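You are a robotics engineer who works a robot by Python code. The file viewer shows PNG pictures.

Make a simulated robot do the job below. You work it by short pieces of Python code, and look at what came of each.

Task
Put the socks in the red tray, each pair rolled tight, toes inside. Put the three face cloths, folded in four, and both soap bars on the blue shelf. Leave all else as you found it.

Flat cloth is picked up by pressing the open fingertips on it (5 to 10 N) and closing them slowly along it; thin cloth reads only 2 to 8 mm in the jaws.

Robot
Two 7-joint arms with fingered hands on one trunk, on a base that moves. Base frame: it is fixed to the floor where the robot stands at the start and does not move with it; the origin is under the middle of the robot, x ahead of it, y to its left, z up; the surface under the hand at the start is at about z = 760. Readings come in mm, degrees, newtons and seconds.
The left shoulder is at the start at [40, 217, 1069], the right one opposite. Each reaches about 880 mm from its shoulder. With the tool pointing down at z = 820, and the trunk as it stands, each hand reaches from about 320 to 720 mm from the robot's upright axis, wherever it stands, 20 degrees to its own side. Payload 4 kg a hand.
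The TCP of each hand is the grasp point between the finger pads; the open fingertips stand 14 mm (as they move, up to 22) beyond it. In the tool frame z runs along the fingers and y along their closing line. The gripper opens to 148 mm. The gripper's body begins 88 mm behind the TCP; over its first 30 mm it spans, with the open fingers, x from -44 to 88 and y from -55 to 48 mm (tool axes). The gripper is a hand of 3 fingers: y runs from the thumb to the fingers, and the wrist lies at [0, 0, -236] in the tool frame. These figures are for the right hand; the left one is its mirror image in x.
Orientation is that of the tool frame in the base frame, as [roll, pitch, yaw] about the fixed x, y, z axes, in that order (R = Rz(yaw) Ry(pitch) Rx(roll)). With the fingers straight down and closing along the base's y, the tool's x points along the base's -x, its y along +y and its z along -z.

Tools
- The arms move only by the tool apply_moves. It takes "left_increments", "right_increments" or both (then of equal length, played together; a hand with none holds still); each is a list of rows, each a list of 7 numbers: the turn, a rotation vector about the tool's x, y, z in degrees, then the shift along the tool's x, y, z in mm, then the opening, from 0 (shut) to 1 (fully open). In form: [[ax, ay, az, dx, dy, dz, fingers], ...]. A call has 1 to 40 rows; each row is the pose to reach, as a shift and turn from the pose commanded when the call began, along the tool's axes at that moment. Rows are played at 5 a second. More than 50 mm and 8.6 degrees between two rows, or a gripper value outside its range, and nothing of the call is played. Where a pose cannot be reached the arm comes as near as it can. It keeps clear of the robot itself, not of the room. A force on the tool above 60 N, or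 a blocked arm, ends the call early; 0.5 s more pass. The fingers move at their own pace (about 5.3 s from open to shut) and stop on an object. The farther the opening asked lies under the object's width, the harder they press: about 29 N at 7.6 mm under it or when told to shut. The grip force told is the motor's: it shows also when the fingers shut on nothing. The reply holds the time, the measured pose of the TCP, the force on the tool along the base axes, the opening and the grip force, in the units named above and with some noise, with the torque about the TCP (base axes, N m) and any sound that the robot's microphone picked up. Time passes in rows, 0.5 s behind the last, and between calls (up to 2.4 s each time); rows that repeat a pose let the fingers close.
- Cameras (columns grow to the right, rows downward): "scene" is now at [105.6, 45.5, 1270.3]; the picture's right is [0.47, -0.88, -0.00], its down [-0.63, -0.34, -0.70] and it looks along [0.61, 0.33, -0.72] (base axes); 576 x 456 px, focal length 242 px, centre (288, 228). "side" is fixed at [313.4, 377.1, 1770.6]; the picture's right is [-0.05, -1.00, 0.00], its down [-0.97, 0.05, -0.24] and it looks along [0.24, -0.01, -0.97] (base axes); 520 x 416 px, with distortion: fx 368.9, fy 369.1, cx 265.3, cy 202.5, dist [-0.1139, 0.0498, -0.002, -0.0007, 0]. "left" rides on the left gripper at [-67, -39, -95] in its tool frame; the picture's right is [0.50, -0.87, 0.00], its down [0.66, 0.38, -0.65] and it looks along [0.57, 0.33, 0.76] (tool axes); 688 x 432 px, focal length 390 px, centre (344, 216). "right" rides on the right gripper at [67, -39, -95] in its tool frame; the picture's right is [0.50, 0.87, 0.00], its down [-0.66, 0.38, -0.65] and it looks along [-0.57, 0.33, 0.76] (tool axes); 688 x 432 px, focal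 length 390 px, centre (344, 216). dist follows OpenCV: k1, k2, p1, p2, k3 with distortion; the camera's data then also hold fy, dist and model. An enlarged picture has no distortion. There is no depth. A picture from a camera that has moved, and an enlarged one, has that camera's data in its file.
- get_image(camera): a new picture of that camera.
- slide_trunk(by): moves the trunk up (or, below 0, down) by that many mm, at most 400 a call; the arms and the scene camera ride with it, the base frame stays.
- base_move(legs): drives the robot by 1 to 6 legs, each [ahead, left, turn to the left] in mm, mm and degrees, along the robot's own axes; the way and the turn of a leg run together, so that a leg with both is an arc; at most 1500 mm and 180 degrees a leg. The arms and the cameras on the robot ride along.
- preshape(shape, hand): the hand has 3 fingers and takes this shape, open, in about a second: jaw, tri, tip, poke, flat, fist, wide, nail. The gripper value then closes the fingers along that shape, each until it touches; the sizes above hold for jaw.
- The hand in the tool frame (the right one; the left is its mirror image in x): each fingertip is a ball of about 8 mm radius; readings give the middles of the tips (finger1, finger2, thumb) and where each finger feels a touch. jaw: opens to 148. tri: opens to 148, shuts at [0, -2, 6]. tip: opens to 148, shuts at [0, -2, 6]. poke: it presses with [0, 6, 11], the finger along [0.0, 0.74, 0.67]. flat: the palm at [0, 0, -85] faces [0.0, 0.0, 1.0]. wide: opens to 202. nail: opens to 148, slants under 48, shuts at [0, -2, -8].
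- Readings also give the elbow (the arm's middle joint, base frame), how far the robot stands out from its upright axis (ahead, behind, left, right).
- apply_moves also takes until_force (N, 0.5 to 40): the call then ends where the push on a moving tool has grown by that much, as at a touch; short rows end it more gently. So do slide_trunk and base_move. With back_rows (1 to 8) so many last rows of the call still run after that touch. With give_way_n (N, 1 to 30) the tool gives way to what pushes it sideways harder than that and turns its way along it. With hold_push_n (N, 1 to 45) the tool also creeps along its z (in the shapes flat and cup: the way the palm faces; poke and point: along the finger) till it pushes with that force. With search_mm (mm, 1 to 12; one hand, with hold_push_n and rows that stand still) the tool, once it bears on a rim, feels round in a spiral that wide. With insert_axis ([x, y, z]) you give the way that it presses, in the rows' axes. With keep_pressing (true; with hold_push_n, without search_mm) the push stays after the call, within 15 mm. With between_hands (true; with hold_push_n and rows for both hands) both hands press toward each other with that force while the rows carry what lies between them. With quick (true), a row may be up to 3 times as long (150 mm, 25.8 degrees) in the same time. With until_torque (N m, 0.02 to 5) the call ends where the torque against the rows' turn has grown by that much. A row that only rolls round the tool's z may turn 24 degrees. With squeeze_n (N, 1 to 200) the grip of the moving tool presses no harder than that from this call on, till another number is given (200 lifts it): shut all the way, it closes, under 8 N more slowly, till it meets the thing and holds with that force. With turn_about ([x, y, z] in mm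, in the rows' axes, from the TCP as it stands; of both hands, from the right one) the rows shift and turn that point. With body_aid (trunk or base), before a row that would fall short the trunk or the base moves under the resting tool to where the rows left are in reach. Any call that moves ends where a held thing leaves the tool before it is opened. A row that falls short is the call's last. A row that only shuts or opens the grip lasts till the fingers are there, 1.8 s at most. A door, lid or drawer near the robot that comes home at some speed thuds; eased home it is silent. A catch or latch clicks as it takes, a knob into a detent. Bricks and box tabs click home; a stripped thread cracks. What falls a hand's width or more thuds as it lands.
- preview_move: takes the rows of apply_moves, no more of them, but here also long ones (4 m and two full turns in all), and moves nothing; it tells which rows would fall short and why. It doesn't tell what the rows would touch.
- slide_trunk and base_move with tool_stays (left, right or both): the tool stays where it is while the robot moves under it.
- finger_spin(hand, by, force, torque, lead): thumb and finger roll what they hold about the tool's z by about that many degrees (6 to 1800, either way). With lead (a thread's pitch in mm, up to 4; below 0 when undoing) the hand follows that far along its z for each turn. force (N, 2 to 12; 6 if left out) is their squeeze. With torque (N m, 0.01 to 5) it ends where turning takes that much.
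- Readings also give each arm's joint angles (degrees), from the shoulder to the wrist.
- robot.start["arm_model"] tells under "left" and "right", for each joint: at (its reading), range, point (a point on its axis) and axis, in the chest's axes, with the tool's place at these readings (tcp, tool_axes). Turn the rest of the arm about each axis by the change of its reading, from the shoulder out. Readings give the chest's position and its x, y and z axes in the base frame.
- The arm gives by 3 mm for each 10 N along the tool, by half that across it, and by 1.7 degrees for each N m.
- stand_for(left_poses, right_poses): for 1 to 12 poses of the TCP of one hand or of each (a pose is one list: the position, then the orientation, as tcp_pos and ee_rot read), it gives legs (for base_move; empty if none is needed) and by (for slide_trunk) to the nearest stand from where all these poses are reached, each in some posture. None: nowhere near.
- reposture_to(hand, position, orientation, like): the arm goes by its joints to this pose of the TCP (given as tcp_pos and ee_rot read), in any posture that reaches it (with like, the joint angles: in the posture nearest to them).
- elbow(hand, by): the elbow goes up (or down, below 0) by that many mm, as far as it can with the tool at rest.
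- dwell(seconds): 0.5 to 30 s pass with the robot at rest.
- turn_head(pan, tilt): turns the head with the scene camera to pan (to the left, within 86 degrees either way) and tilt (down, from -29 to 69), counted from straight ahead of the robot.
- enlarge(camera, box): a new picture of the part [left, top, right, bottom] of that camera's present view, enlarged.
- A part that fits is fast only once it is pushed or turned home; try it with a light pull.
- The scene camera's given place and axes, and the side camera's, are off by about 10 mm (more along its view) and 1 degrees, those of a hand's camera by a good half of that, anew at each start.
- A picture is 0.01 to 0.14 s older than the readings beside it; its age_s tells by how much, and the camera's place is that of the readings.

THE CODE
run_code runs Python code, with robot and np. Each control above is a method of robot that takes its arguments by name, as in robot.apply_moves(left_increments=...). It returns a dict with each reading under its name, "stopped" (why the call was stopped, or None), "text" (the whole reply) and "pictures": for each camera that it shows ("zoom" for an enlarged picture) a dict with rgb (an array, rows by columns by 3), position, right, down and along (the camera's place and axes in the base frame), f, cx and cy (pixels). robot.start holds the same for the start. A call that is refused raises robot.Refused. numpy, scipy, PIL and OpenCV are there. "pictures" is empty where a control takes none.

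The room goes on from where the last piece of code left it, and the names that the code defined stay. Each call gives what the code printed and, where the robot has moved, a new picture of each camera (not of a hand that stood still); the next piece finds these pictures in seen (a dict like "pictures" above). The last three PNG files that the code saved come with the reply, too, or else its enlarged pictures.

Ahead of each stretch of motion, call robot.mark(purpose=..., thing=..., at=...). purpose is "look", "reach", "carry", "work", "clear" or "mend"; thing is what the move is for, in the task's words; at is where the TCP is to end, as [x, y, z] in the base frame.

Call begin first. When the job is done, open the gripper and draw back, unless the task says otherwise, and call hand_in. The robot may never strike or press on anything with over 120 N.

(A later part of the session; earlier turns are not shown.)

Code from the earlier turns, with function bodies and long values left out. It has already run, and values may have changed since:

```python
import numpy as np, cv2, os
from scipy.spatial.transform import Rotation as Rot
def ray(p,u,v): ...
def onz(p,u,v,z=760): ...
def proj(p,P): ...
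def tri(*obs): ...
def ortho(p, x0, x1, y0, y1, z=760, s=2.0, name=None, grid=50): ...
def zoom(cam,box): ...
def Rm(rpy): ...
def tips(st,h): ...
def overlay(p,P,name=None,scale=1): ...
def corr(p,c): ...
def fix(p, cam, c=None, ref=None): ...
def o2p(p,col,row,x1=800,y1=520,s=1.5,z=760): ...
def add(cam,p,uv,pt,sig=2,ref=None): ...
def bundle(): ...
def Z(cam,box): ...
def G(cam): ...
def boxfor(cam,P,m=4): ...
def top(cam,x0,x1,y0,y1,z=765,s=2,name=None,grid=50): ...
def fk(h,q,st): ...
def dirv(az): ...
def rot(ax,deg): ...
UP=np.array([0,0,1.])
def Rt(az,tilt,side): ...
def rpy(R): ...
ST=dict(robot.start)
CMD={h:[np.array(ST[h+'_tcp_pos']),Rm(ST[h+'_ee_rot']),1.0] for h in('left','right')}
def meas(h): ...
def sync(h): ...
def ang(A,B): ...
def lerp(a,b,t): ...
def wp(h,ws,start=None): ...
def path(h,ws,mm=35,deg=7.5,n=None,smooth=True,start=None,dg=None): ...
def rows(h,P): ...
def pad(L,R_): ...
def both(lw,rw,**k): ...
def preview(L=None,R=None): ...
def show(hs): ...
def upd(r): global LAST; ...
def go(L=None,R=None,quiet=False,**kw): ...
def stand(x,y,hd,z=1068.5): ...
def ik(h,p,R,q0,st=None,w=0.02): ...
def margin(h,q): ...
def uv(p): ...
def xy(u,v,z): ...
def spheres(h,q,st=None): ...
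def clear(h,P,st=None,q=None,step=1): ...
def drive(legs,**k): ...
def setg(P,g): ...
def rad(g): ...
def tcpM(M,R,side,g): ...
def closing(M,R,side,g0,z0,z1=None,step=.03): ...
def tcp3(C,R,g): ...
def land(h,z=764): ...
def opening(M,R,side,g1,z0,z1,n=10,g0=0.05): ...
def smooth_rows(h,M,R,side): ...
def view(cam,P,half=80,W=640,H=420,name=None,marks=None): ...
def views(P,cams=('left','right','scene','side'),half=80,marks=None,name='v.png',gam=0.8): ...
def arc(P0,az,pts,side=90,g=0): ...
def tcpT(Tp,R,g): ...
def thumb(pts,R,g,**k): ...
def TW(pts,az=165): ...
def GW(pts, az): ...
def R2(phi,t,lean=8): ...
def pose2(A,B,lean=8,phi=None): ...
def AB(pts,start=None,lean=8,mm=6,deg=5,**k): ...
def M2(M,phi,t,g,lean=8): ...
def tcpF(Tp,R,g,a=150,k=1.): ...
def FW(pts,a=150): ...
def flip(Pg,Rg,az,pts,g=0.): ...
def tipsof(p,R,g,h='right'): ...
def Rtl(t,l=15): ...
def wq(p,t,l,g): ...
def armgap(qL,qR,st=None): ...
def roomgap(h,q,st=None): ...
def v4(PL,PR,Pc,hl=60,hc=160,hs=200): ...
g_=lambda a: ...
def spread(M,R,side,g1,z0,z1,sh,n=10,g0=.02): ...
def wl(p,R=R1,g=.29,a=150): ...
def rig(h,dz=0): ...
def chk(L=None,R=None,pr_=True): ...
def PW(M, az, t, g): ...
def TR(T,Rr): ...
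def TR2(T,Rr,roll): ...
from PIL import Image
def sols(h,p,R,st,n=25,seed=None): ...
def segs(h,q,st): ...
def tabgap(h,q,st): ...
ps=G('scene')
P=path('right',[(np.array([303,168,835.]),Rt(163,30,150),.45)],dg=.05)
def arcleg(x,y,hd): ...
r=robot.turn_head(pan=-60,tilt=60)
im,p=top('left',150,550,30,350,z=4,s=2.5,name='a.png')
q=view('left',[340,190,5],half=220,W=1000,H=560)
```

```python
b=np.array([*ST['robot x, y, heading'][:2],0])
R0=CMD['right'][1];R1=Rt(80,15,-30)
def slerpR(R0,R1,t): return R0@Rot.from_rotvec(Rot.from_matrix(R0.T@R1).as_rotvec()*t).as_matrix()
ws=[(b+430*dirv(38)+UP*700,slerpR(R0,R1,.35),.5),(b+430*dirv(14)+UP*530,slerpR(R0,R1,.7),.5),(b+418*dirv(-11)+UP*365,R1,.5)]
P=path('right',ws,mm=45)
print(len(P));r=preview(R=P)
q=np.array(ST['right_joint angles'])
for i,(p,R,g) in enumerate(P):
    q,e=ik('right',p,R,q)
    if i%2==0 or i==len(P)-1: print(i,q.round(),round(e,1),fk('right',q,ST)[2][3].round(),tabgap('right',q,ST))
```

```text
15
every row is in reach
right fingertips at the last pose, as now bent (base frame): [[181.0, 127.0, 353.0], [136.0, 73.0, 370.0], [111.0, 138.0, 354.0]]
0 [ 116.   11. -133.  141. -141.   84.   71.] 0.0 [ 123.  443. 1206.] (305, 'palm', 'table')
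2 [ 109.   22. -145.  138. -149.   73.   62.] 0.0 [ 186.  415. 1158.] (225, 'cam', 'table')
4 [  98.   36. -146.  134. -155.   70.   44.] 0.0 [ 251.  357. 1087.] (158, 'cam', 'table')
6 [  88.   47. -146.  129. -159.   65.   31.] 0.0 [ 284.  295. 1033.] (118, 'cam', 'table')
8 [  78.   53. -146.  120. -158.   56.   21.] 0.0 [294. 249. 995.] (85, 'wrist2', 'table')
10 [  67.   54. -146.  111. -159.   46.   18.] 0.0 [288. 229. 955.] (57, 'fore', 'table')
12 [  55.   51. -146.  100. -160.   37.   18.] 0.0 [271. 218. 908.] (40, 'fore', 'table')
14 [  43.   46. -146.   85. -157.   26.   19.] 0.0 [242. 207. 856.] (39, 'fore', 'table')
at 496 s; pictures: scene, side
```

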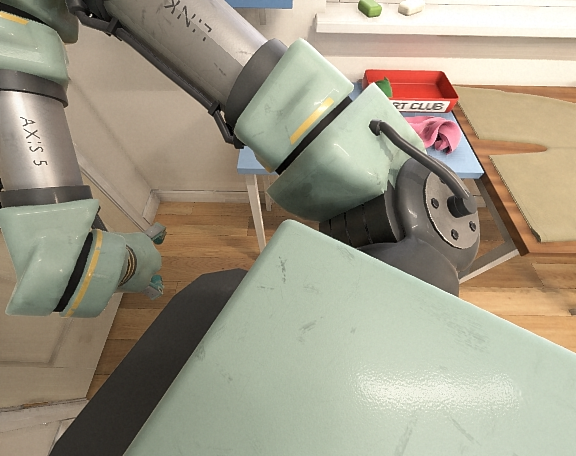

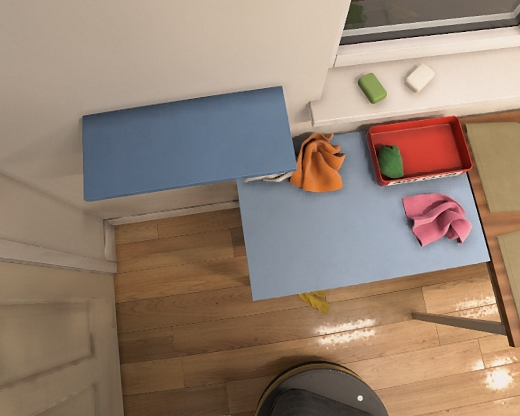

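```python
q0=np.array(ST['right_joint angles'])
for zt in (365,330):
  pT=b+418*dirv(-11)+UP*zt
  for seed in ([20,40,-90,75,-125,32,-50],[20,40,-60,75,-125,32,-50]):
    qT,e=ik('right',pT,R1,seed);print('target',qT.round(),e,fk('right',qT,ST)[2][3].round())
    for t in np.linspace(0,1,9):
        q=q0+(qT-q0)*t;P_,R_,pts,ax=fk('right',q,ST)
        print('  ',P_.round(),'r',round(np.hypot(*(P_-b)[:2])),'wr',round(np.hypot(*(pts[5]-b)[:2])),'el',pts[3].round(),tabgap('right',q,ST))
```

```text
target [  13.   56.  -91.   85. -149.   47.  -31.] 0.01698993374528991 [233.  86. 846.]
   [-26. 508. 837.] r 396 wr 281 el [  87.  448. 1233.] (347, 'palm', 'table')
   [-64. 520. 779.] r 384 wr 313 el [ 133.  456. 1154.] (342, 'cam', 'table')
   [-84. 526. 723.] r 379 wr 343 el [ 169.  444. 1071.] (266, 'upper', 'table')
   [-84. 523. 661.] r 377 wr 367 el [196. 411. 994.] (183, 'upper', 'table')
   [-65. 502. 591.] r 368 wr 381 el [214. 360. 927.] (117, 'upper', 'table')
   [-28. 453. 515.] r 352 wr 383 el [224. 297. 876.] (71, 'upper', 'table')
   [ 21. 370. 443.] r 338 wr 381 el [230. 225. 845.] (49, 'upper', 'table')
   [ 79. 254. 388.] r 351 wr 388 el [232. 153. 835.] (47, 'upper', 'table')
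   [144. 114. 365.] r 418 wr 421 el [233.  86. 846.] (52, 'fore', 'table')
target [   3.   56.  -75.   85. -151.   53.  -40.] 0.014699445588843044 [219.  59. 839.]
   [-26. 508. 837.] r 396 wr 281 el [  87.  448. 1233.] (347, 'palm', 'table')
   [-75. 520. 780.] r 378 wr 309 el [ 132.  458. 1147.] (350, 'upper', 'table')
   [-105.  528.  728.] r 372 wr 339 el [ 167.  445. 1058.] (254, 'upper', 'table')
   [-109.  530.  670.] r 371 wr 364 el [192. 408. 975.] (168, 'upper', 'table')
   [-89. 513. 601.] r 366 wr 378 el [207. 352. 905.] (102, 'upper', 'table')
   [-48. 467. 523.] r 350 wr 381 el [215. 282. 854.] (61, 'upper', 'table')
   [  7. 383. 446.] r 333 wr 379 el [218. 205. 826.] (47, 'upper', 'table')
   [ 72. 262. 388.] r 346 wr 386 el [219. 128. 822.] (51, 'upper', 'table')
   [144. 114. 365.] r 418 wr 421 el [219.  59. 839.] (63, 'fore', 'table')
target [  12.   51.  -92.   74. -144.   42.  -34.] 0.01419698683709813 [213.  98. 820.]
   [-26. 508. 837.] r 396 wr 281 el [  87.  448. 1233.] (347, 'palm', 'table')
   [-66. 525. 778.] r 387 wr 316 el [ 129.  458. 1153.] (346, 'cam', 'table')
   [-89. 537. 719.] r 386 wr 350 el [ 162.  449. 1071.] (268, 'upper', 'table')
   [-90. 539. 654.] r 388 wr 377 el [186. 419. 991.] (185, 'upper', 'table')
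   [-70. 521. 579.] r 381 wr 392 el [202. 372. 922.] (118, 'upper', 'table')
   [-32. 472. 496.] r 364 wr 393 el [210. 311. 867.] (72, 'upper', 'table')
   [ 19. 387. 417.] r 344 wr 387 el [213. 240. 831.] (51, 'upper', 'table')
   [ 78. 264. 357.] r 352 wr 390 el [214. 167. 816.] (49, 'upper', 'table')
   [144. 114. 330.] r 418 wr 421 el [213.  98. 820.] (59, 'upper', 'table')
target [   3.   50.  -76.   74. -147.   48.  -44.] 0.011664370952414902 [199.  71. 813.]
   [-26. 508. 837.] r 396 wr 281 el [  87.  448. 1233.] (347, 'palm', 'table')
   [-78. 526. 779.] r 382 wr 313 el [ 129.  460. 1147.] (352, 'upper', 'table')
   [-109.  541.  726.] r 381 wr 346 el [ 160.  450. 1059.] (258, 'upper', 'table')
   [-114.  548.  665.] r 386 wr 374 el [182. 417. 975.] (171, 'upper', 'table')
   [-93. 536. 591.] r 383 wr 391 el [196. 365. 902.] (105, 'upper', 'table')
   [-51. 490. 506.] r 367 wr 393 el [202. 297. 847.] (65, 'upper', 'table')
   [  6. 404. 422.] r 344 wr 387 el [203. 221. 814.] (53, 'upper', 'table')
   [ 72. 274. 357.] r 348 wr 389 el [201. 144. 803.] (58, 'upper', 'table')
   [144. 114. 330.] r 418 wr 421 el [199.  71. 813.] (70, 'upper', 'table')
at 496 s; pictures: none, as the robot has not moved
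```

```python
pT=b+425*dirv(-10.5)+UP*320
qT,e=ik('right',pT,R1,[3,48,-76,70,-145,46,-45]);print(qT.round(),e)
robot.mark(purpose='mend',thing='yellow socks on the floor',at=[300,135,80])
r=robot.reposture_to(hand='right',position=pT.tolist(),orientation=list(rpy(R1)),like=qT.tolist());upd(r);sync('right')
print(r['stopped']);show(['right']);print(ST['right_elbow'],ST['trunk travel left (down, up)'],ST['chest position'])
st2=dict(ST);st2['chest position']=np.array(ST['chest position'])-UP*238
print(tabgap('right',np.array(ST['right_joint angles']),st2),tabgap('left',np.array(ST['left_joint angles']),st2))
```

```text
[   4.   49.  -76.   70. -144.   46.  -47.] 0.0009074920966295085
None
right pos [151.5, 116.7, 320.2] rot [172.5, 13.0, 49.2] F [-0.1, -0.2, 0.7] w 66.4 gF 0.1 q [4.1, 49.1, -76.2, 70.5, -144.4, 46.0, -46.2] err [-0.  -0.   0.2] 0.0
   tips [[189.5, 129.8, 309.0], [145.1, 75.0, 325.8], [120.0, 141.0, 309.7]] {}
[195.0, 76.0, 809.0] [-238.0, 267.0] [-265.7, 199.4, 1067.9]
(139, 'wrist2', 'legL') (576, 'palm', 'table')
at 501 s; pictures: scene, right, side
```

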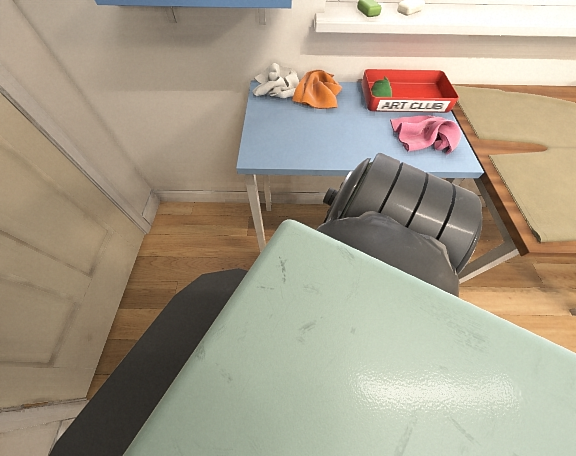

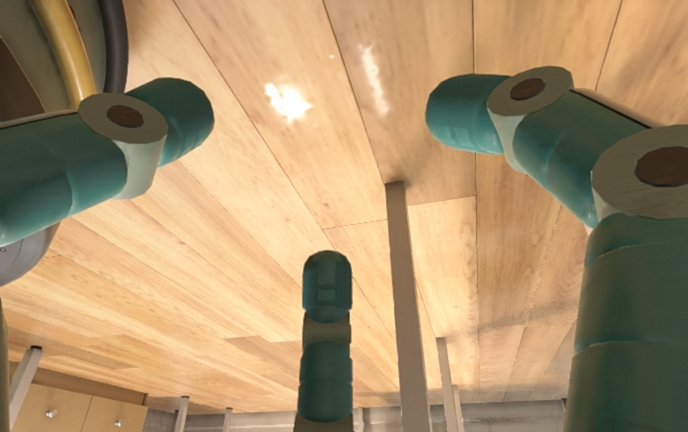

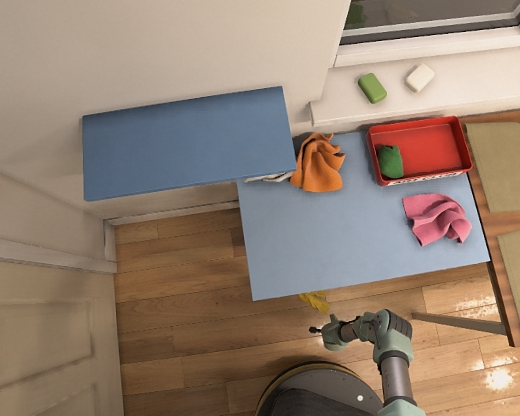

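```python
r=robot.slide_trunk(by=-237);upd(r);sync('right');sync('left');print(r['stopped'],ST['right_tcp_pos'],ST['right_elbow'])
for bx in (-140,-130,-120):
    st2=stand(bx,212,67.5,831);print(bx,tabgap('right',np.array(ST['right_joint angles']),st2), ik('right',np.array([300,135,13.]),R1,ST['right_joint angles'],st2))
drive([arcleg(-135,210,67.5)],until_force=10)
show(['right']);print(ST['right_elbow'])
```

```text
None [150.9, 116.6, 83.9] [195.0, 76.0, 572.0]
-140 (47, 'upper', 'table') (array([   4.99607717,   31.32700476,  -66.09610752,   30.47005425,
       -121.20040704,   36.77520763,  -81.81678144]), np.float64(0.060814828632302774))
-130 (38, 'upper', 'table') (array([   4.66075584,   32.19790621,  -68.63642704,   33.9988203 ,
       -123.57787414,   36.4755053 ,  -76.10694908]), np.float64(0.04727902397194699))
-120 (30, 'upper', 'table') (array([   4.41326096,   32.79727737,  -70.68743809,   36.95602807,
       -126.0707336 ,   36.31712618,  -71.00192078]), np.float64(0.03791802175958702))
None [-135.4, 215.6, 67.6] [-134.2, 215.1, 831.3]
right pos [283.0, 133.6, 83.6] rot [172.5, 12.9, 49.3] F [-0.5, 0.2, 0.8] w 66.4 gF 0.1 q [4.1, 49.0, -76.2, 70.5, -144.4, 46.0, -46.2] err [0. 0. 0.] 0.0
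   tips [[321.0, 146.8, 72.5], [276.7, 91.9, 89.1], [251.4, 157.8, 73.0]] {}
[327.0, 93.0, 572.0]
at 508 s; pictures: scene, right, left, side
```

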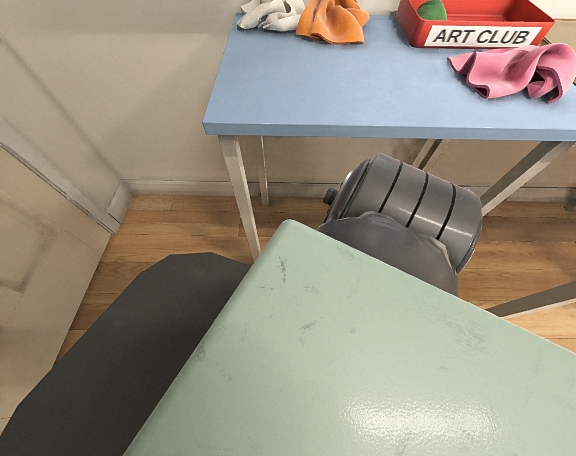

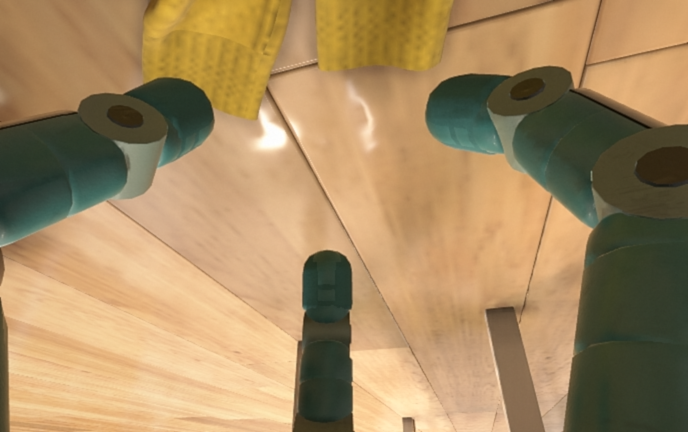

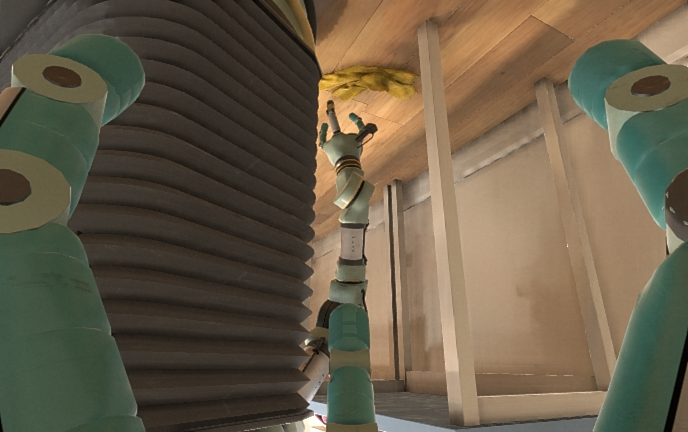

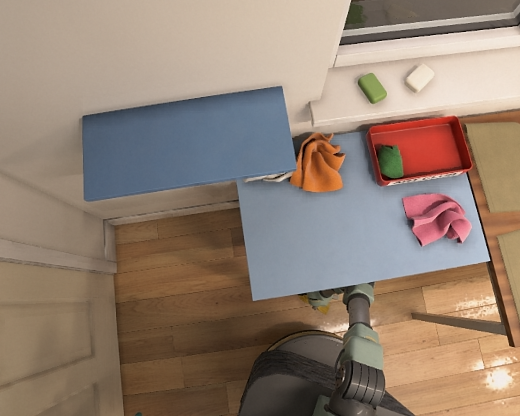

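```python
im,p=top('right',170,360,70,190,z=4,s=5,name='a.png',grid=20)
Image.fromarray(g_(im)).save('a.png')
views([265,140,15],cams=('left',),half=130,name='b.png')
```

```text
at 508 s; pictures: a.png, b.png
```

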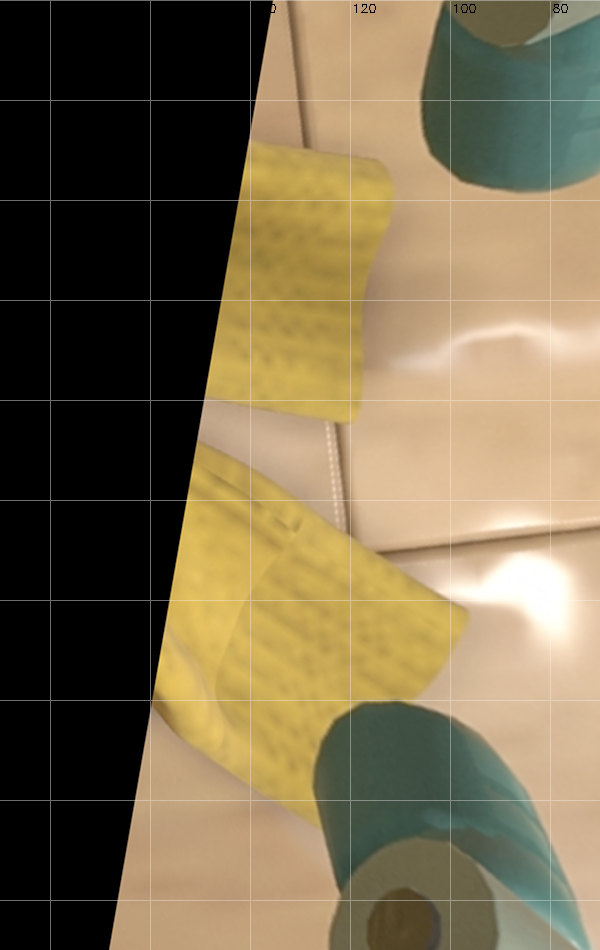

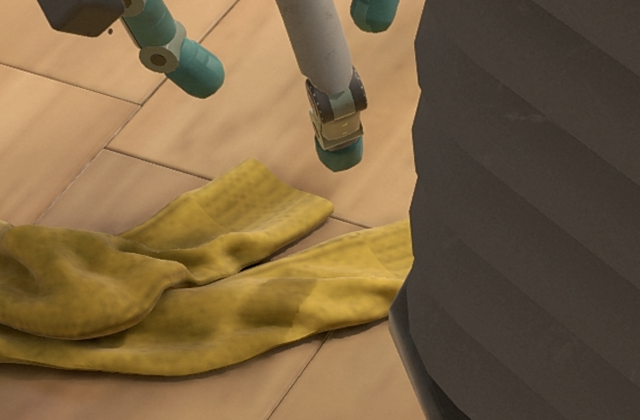

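```python
MB=np.array([304.5,138.7,0]);RB=Rt(81,15,-30)
P=path('right',[(tcpM(MB+UP*45,RB,-30,.22),RB,.3),(tcpM(MB+UP*20,RB,-30,.22),RB,.22)],mm=14,dg=.036)
r=preview(R=P+[[tcpM(MB+UP*3,RB,-30,.22),RB,.22]])
if 'every row' in r['text']:
    robot.mark(purpose='mend',thing='upper yellow sock cuff on the floor',at=tcpM(MB+UP*9,RB,-30,.22).round().tolist())
    go(R=P,quiet=True);print(ST['right_force'])
    P=path('right',[(tcpM(MB+UP*4,RB,-30,.22),RB,.22)],mm=2.2)
    go(R=P,until_force=4)
    views([290,139,8],cams=('right','left'),half=70)
```

```text
every row is in reach
right fingertips at the last pose, as now bent (base frame): [[341.0, 141.0, 0.0], [297.0, 87.0, 17.0], [271.0, 152.0, 1.0]]
[-0.9, 0.6, 1.2]
["right joints allow a turn about the tool's z of: [270.0, -100.0]", "stopped in row 7 (right hand): the force on the tool changed by as much as was asked; the commanded pose now lies on the row's line, as far along as the tool got"]
STOPPED stopped in row 7 (right hand): the force on the tool changed by as much as was asked; the commanded pose now lies on the row's line, as far along as the tool got off: []
t 512.0
right pos [302.3, 128.9, 19.2] rot [172.4, 13.0, 50.1] F [-0.6, -0.1, 3.4] w 32.5 gF 0.2 q [6.0, 34.9, -74.7, 37.6, -121.2, 35.0, -72.7] err [-0.1  0.1  1. ] 0.0
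   tips [[324.8, 136.1, 10.2], [298.1, 104.8, 19.8], [283.9, 142.1, 9.8]] {}
at 512 s; pictures: scene, right, side, v.png
```

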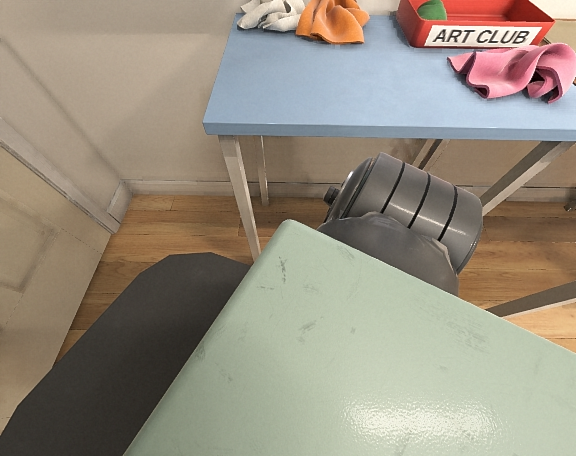

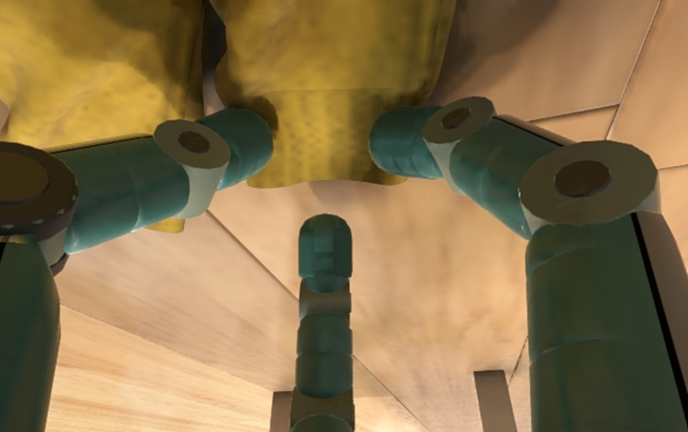

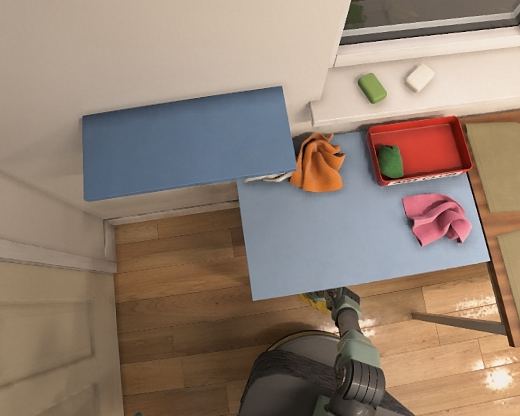

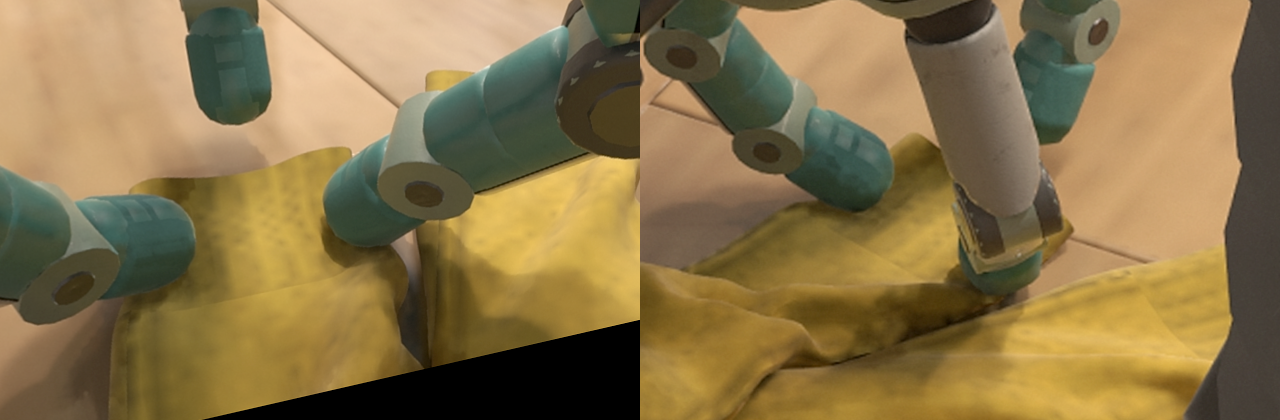

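```python
P=closing(MB,RB,-30,.22,8.3,8.3,step=.03)
go(R=P,quiet=True,squeeze_n=4);show(['right'])
MA=np.array([224.2,123.9,0]);RA=Rt(57.6,15,-30)
P=path('right',[(tcpM(MB+UP*26+[-6,0,0],RB,-30,.05),RB,0.),(tcpM(MA+UP*30+[12,2,0],RA,-30,.05),RA,0.),(tcpM(MA+UP*19,RA,-30,.05),RA,0.)],mm=12,deg=4)
r=preview(R=P)
if 'every row' in r['text']:
    robot.mark(purpose='mend',thing='upper yellow sock cuff onto the lower one',at=P[-1][0].round().tolist())
    go(R=P)
    im,p=top('right',160,330,70,200,z=5,s=5,name='a.png',grid=20);Image.fromarray(g_(im)).save('a.png')
```

```text
right pos [304.5, 134.2, 16.5] rot [172.4, 13.0, 50.1] F [-0.4, 0.5, 1.3] w 18.0 gF 3.9 q [6.7, 33.6, -74.3, 34.8, -119.2, 35.2, -75.6] err [ 0.6 -0.5  0.9] 0.1
   tips [[314.9, 137.1, 11.0], [303.0, 123.3, 15.7], [293.9, 141.6, 11.0]] {}
every row is in reach
right fingertips at the last pose, as now bent (base frame): [[234.0, 118.0, 22.0], [217.0, 111.0, 27.0], [216.0, 131.0, 21.0]]
["right joints allow a turn about the tool's z of: [260.0, -140.0]", 'stopped in row 4 (right hand): the held thing left the tool; the commanded pose is now the measured one']
STOPPED stopped in row 4 (right hand): the held thing left the tool; the commanded pose is now the measured one off: [('right', array([60.2,  9.6,  8.6]), np.float64(17.2))]
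t 516.3
right pos [282.2, 130.0, 34.9] rot [172.1, 13.1, 43.9] F [0.1, 0.4, 1.0] w 1.2 gF 0.1 q [4.7, 39.5, -75.5, 50.2, -130.2, 38.2, -55.6] err [0.  0.1 0.3] 0.0
   tips [[288.7, 130.6, 28.0], [278.6, 120.6, 30.6], [274.8, 135.0, 27.7]] {}
at 516 s; pictures: scene, right, side, a.png
```

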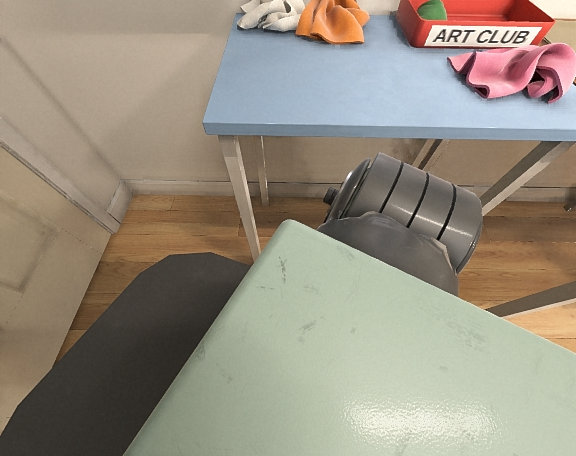

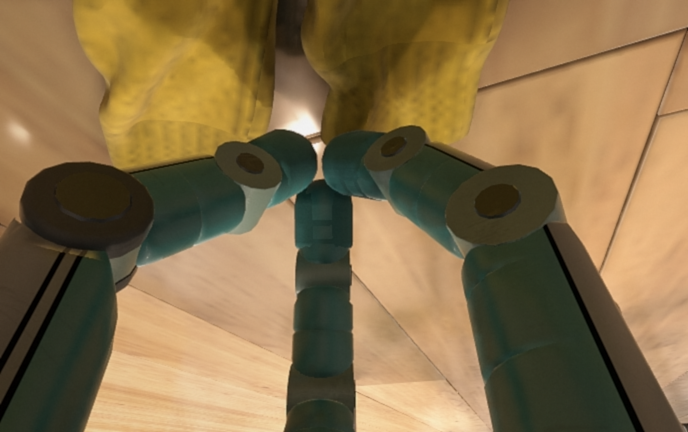

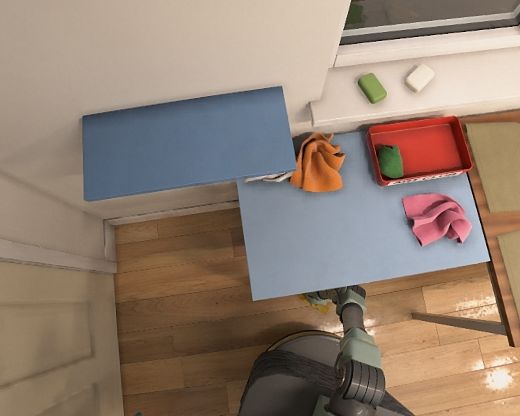

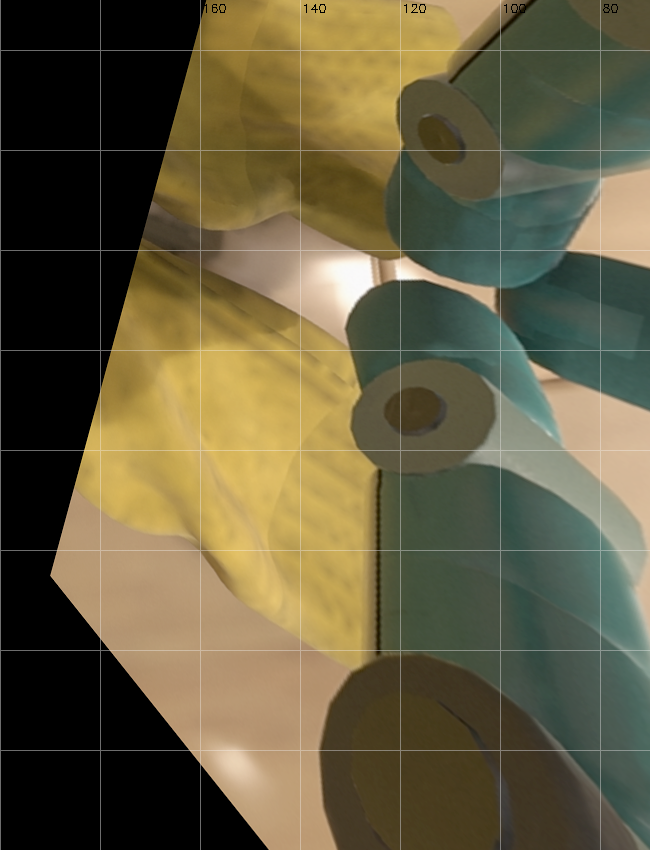

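```python
im,p=top('right',220,370,90,200,z=5,s=6,name='a.png',grid=20);Image.fromarray(g_(im)).save('a.png')
views([300,139,8],cams=('left',),half=70,name='b.png')
```

```text
at 516 s; pictures: a.png, b.png
```

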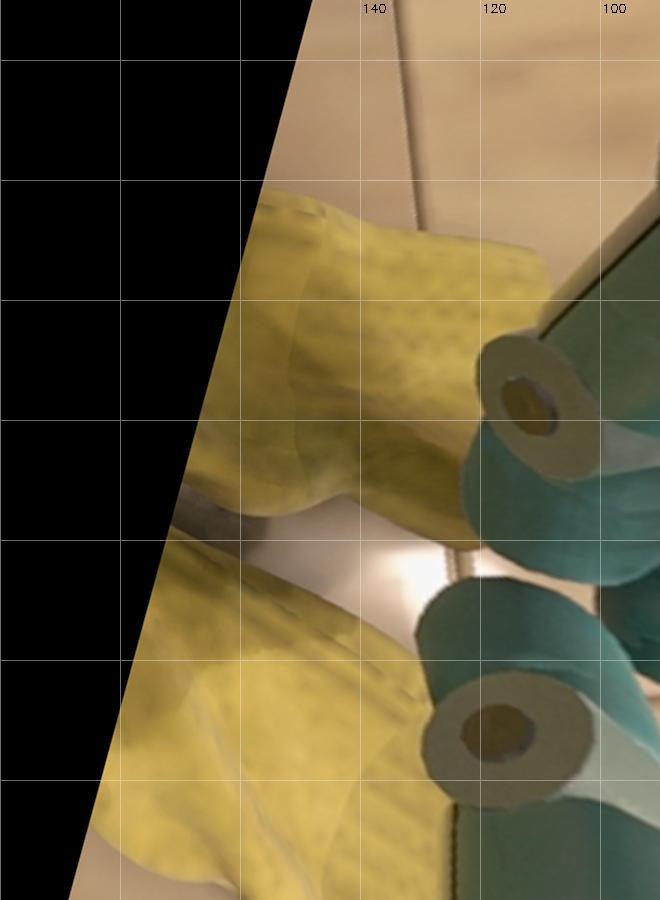

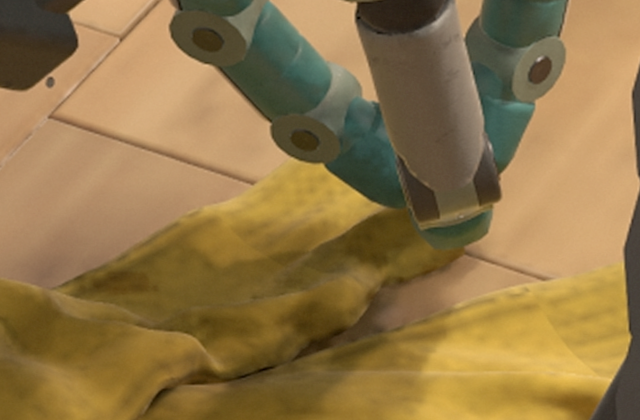

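```python
MB=np.array([306.5,136,0]);RB=Rt(80,15,-30)
P=path('right',[(tcpM(MB+UP*27,RB,-30,.4),RB,.40),(tcpM(MB+UP*20,RB,-30,.42),RB,.43),(tcpM(MB+UP*8.3,RB,-30,.43),RB,.43)],mm=6,dg=.036,smooth=False)
robot.mark(purpose='mend',thing='upper yellow sock cuff on the floor',at=tcpM(MB+UP*8,RB,-30,.05).round().tolist())
go(R=P,quiet=True);show(['right'])
views([300,139,8],cams=('right','left'),half=70,name='a.png')
P=closing(MB,RB,-30,.43,8.,8.,step=.034)
go(R=P,quiet=True,squeeze_n=10);show(['right'])
views([300,139,8],cams=('right','left'),half=70,name='b.png')
```

```text
right pos [303.7, 119.0, 20.5] rot [172.4, 13.0, 49.0] F [-1.4, 0.4, 4.9] w 63.8 gF 0.1 q [5.3, 35.7, -75.0, 37.9, -119.4, 34.0, -72.4] err [0.3 0.4 1.3] 0.2
   tips [[340.7, 129.6, 9.6], [296.8, 80.4, 24.9], [273.3, 142.2, 9.7]] {'right_touch': [[36.0, 15.3, 15.7], None, [4.9, -43.3, 14.0]]}
STOPPED stopped in row 3 (right hand): the held thing left the tool; the commanded pose is now the measured one off: [('right', array([ -1.1, -12.7,   4.4]), np.float64(0.2))]
right pos [304.7, 119.3, 19.7] rot [172.3, 13.0, 48.9] F [0.2, -1.9, 4.2] w 52.5 gF 0.0 q [5.4, 35.3, -74.9, 37.1, -118.9, 34.0, -73.2] err [ 0.1 -0.1  1.1] 0.0
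   tips [[336.7, 129.6, 9.7], [297.2, 85.2, 23.1], [279.3, 138.7, 9.9]] {'right_touch': [[31.9, 13.3, 14.7], None, [5.1, -35.7, 14.2]]}
at 521 s; pictures: scene, right, side, a.png, b.png
```

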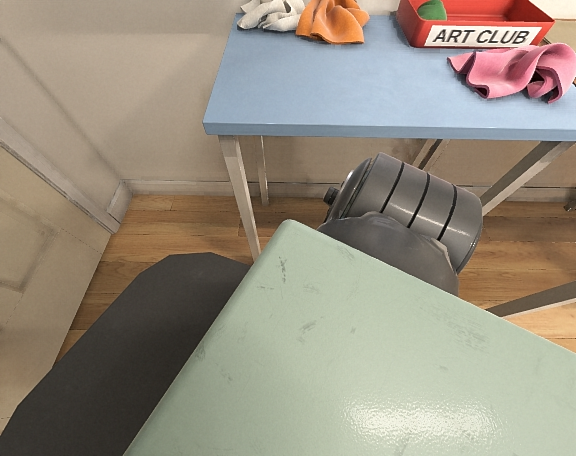

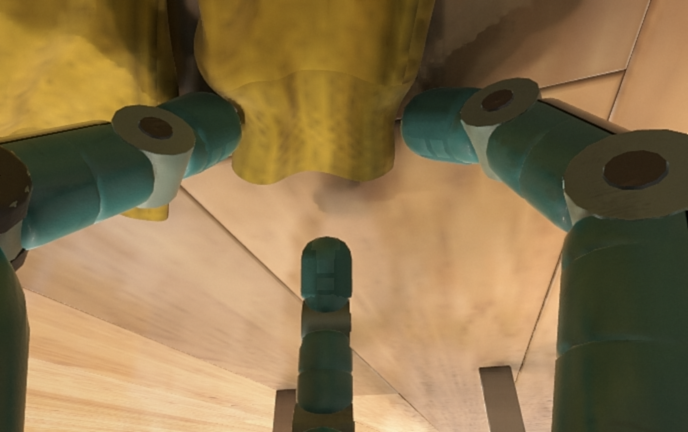

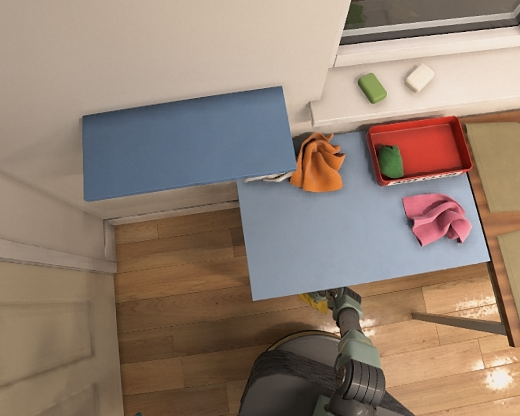

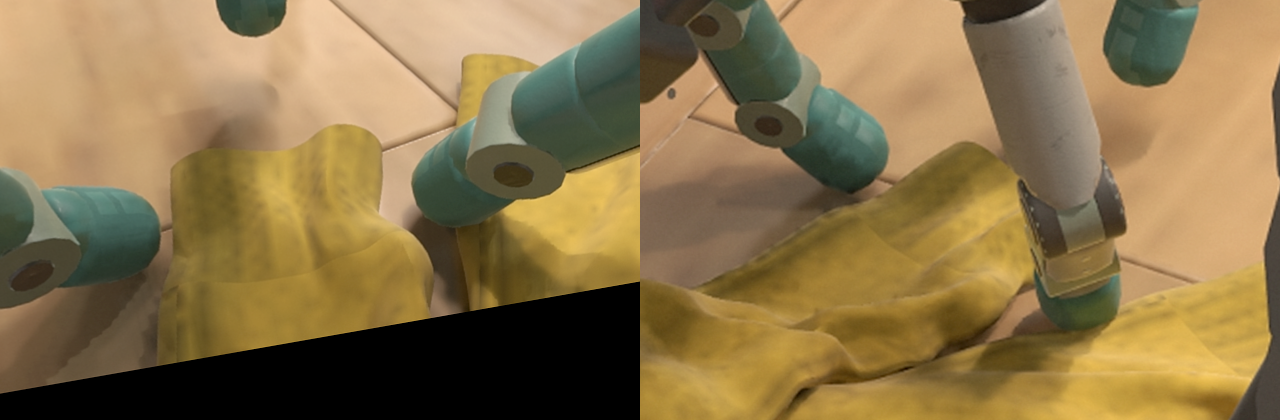

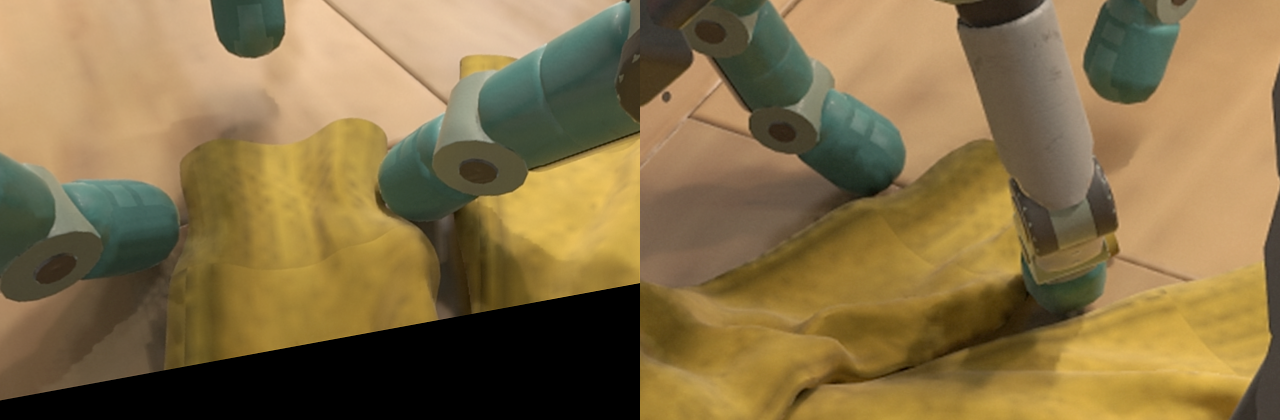

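```python
def gnow(h='right'):
    T=np.array(ST[h+'_fingertips']);return float(np.clip((np.linalg.norm(T[:,:2],axis=1).mean()-8)/74,0,1))
def closeon(M,R,side,z0,z1=None,step=.034,sq=10,h='right',tries=3):
    for k in range(tries):
        g0=gnow(h);P=closing(M,R,side,g0,z0,z1,step)[1:]
        r=go(**{('R' if h=='right' else 'L'):P},quiet=True,squeeze_n=sq)
        if not r['stopped']: break
    show([h]);return r
MB=np.array([307.5,134.5,0])
closeon(MB,RB,-30,9.2,8.8)
views([300,139,8],cams=('right','left'),half=70,name='b.png')
```

```text
right pos [306.1, 130.2, 16.8] rot [172.4, 13.0, 48.9] F [-0.3, -0.6, 1.1] w 21.5 gF 4.9 q [6.6, 33.8, -74.6, 34.3, -117.2, 34.7, -76.1] err [-0.7 -0.3  0.7] 0.2
   tips [[319.2, 133.1, 12.7], [303.8, 117.5, 17.8], [295.5, 137.3, 10.5]] {}
at 524 s; pictures: scene, right, side, b.png
```

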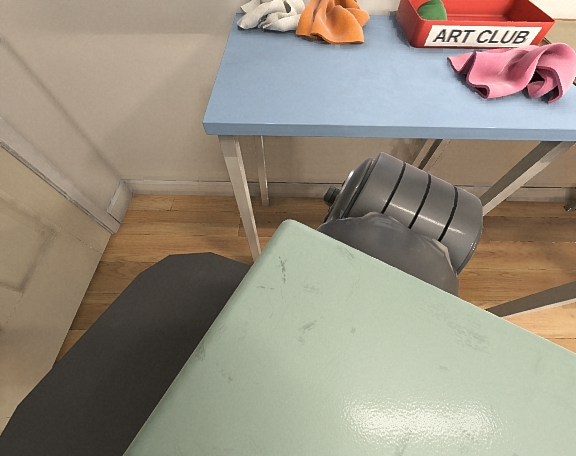

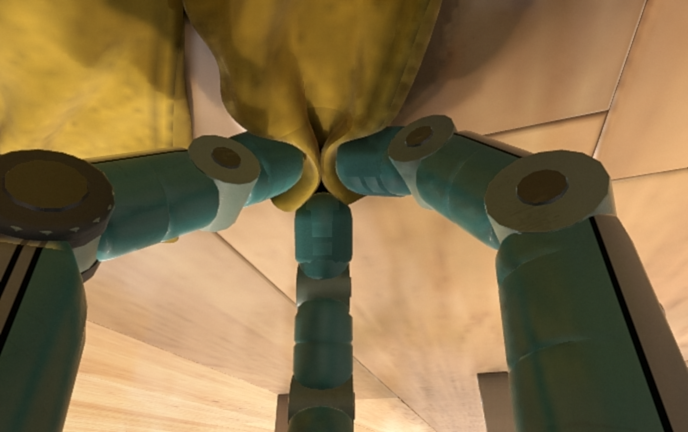

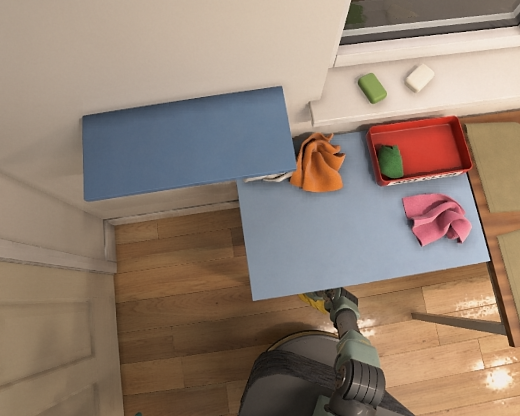

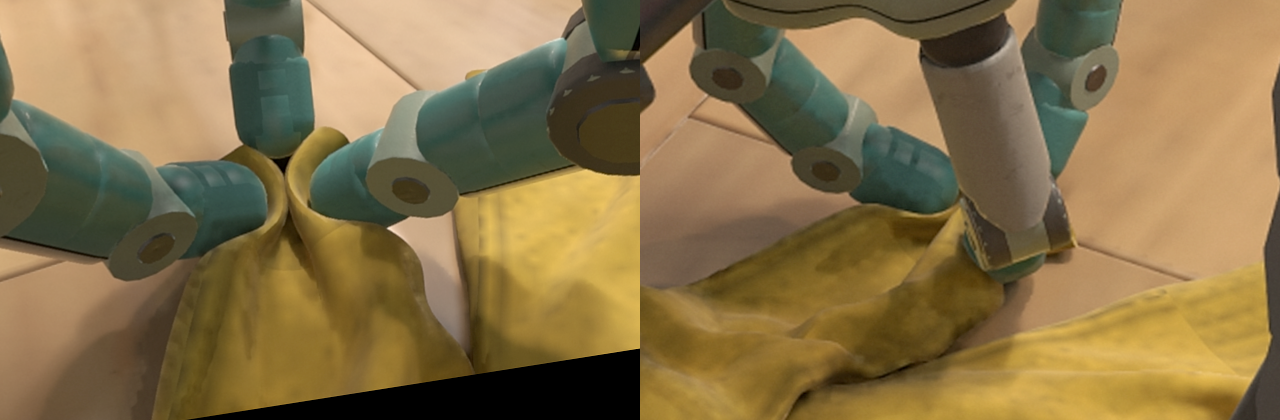

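```python
MA=np.array([222.5,121.5,0])
P=path('right',[(tcpM(MB+UP*25+[-6,0,0],RB,-30,.08),RB,0.),(tcpM(MA+UP*30+[12,2,0],RA,-30,.08),RA,0.),(tcpM(MA+UP*19,RA,-30,.08),RA,0.)],mm=12,deg=4)
robot.mark(purpose='mend',thing='upper yellow sock cuff onto the lower one',at=P[-1][0].round().tolist())
go(R=P)
im,p=top('right',160,330,70,200,z=5,s=5,name='a.png',grid=20);Image.fromarray(g_(im)).save('a.png')
views([260,160,8],cams=('left',),half=130,name='b.png')
```

```text
["right joints allow a turn about the tool's z of: [230.0, -90.0]"]
t 526.5
right pos [219.1, 116.9, 27.5] rot [172.3, 12.9, 26.6] F [-0.2, -0.7, 1.3] w 12.2 gF 4.4 q [-1.1, 37.6, -71.1, 54.4, -134.6, 36.4, -35.1] err [-0.6 -0.2  0.9] 0.1
   tips [[229.2, 116.4, 23.3], [213.7, 108.3, 26.2], [213.2, 124.9, 22.4]] {}
at 526 s; pictures: scene, right, side, a.png, b.png
```

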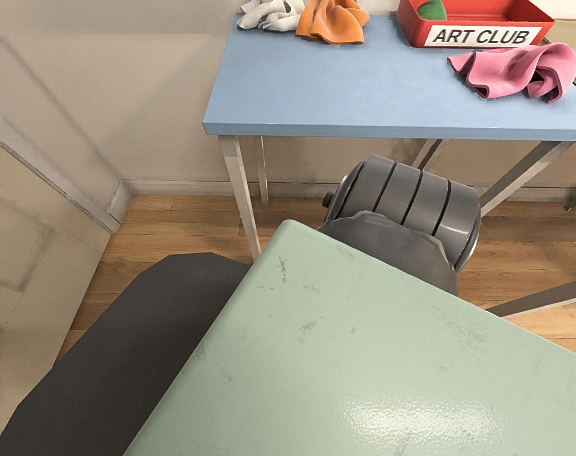

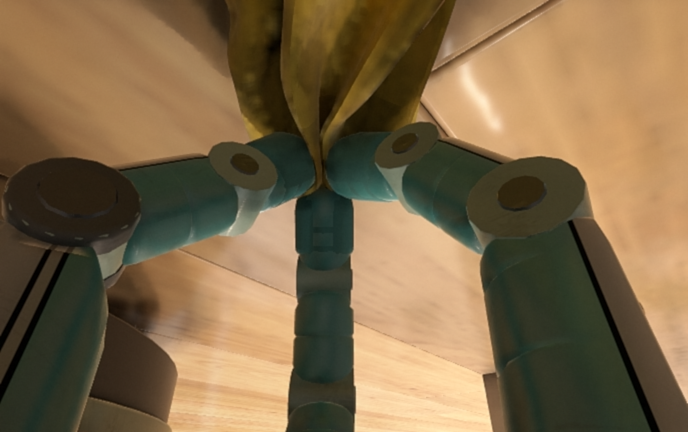

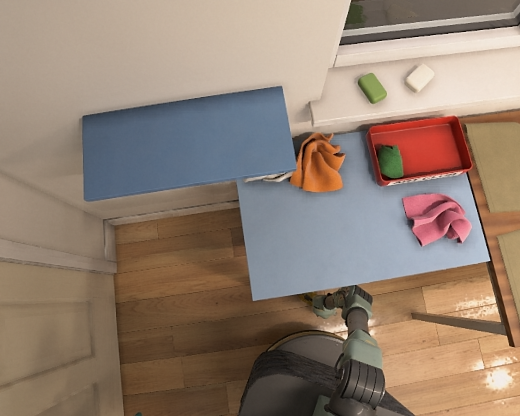

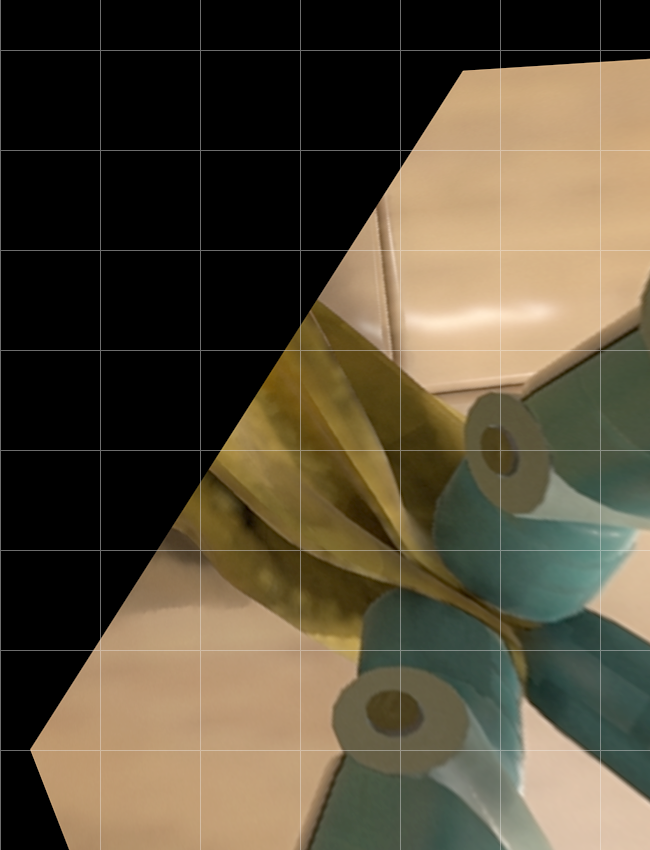

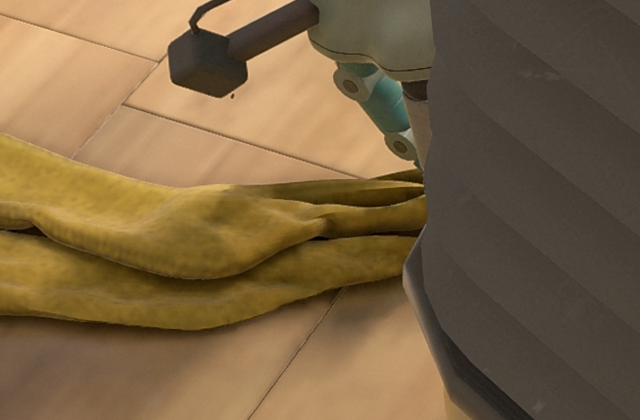

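```python
MA=np.array([223.5,123,0])
P=[[tcpM(MA+UP*17,RA,-30,.06),RA,0.]]+spread(MA,RA,-30,.52,17,22,np.zeros(3),n=13,g0=.06)
go(R=P)
im,p=top('right',160,330,70,200,z=5,s=5,name='a.png',grid=20);Image.fromarray(g_(im)).save('a.png')
views([260,160,8],cams=('left',),half=130,name='b.png')
```

```text
["right joints allow a turn about the tool's z of: [220.0, -80.0]"]
t 529.8
right pos [211.9, 105.5, 34.8] rot [172.4, 12.9, 26.6] F [-0.3, 0.2, 0.7] w 76.3 gF 0.1 q [-3.1, 39.3, -70.7, 58.5, -138.9, 36.7, -30.6] err [-0.4  0.1  1. ] 0.2
   tips [[257.5, 101.1, 23.3], [187.3, 67.1, 41.6], [189.5, 144.3, 23.4]] {}
at 530 s; pictures: scene, right, side, a.png, b.png
```

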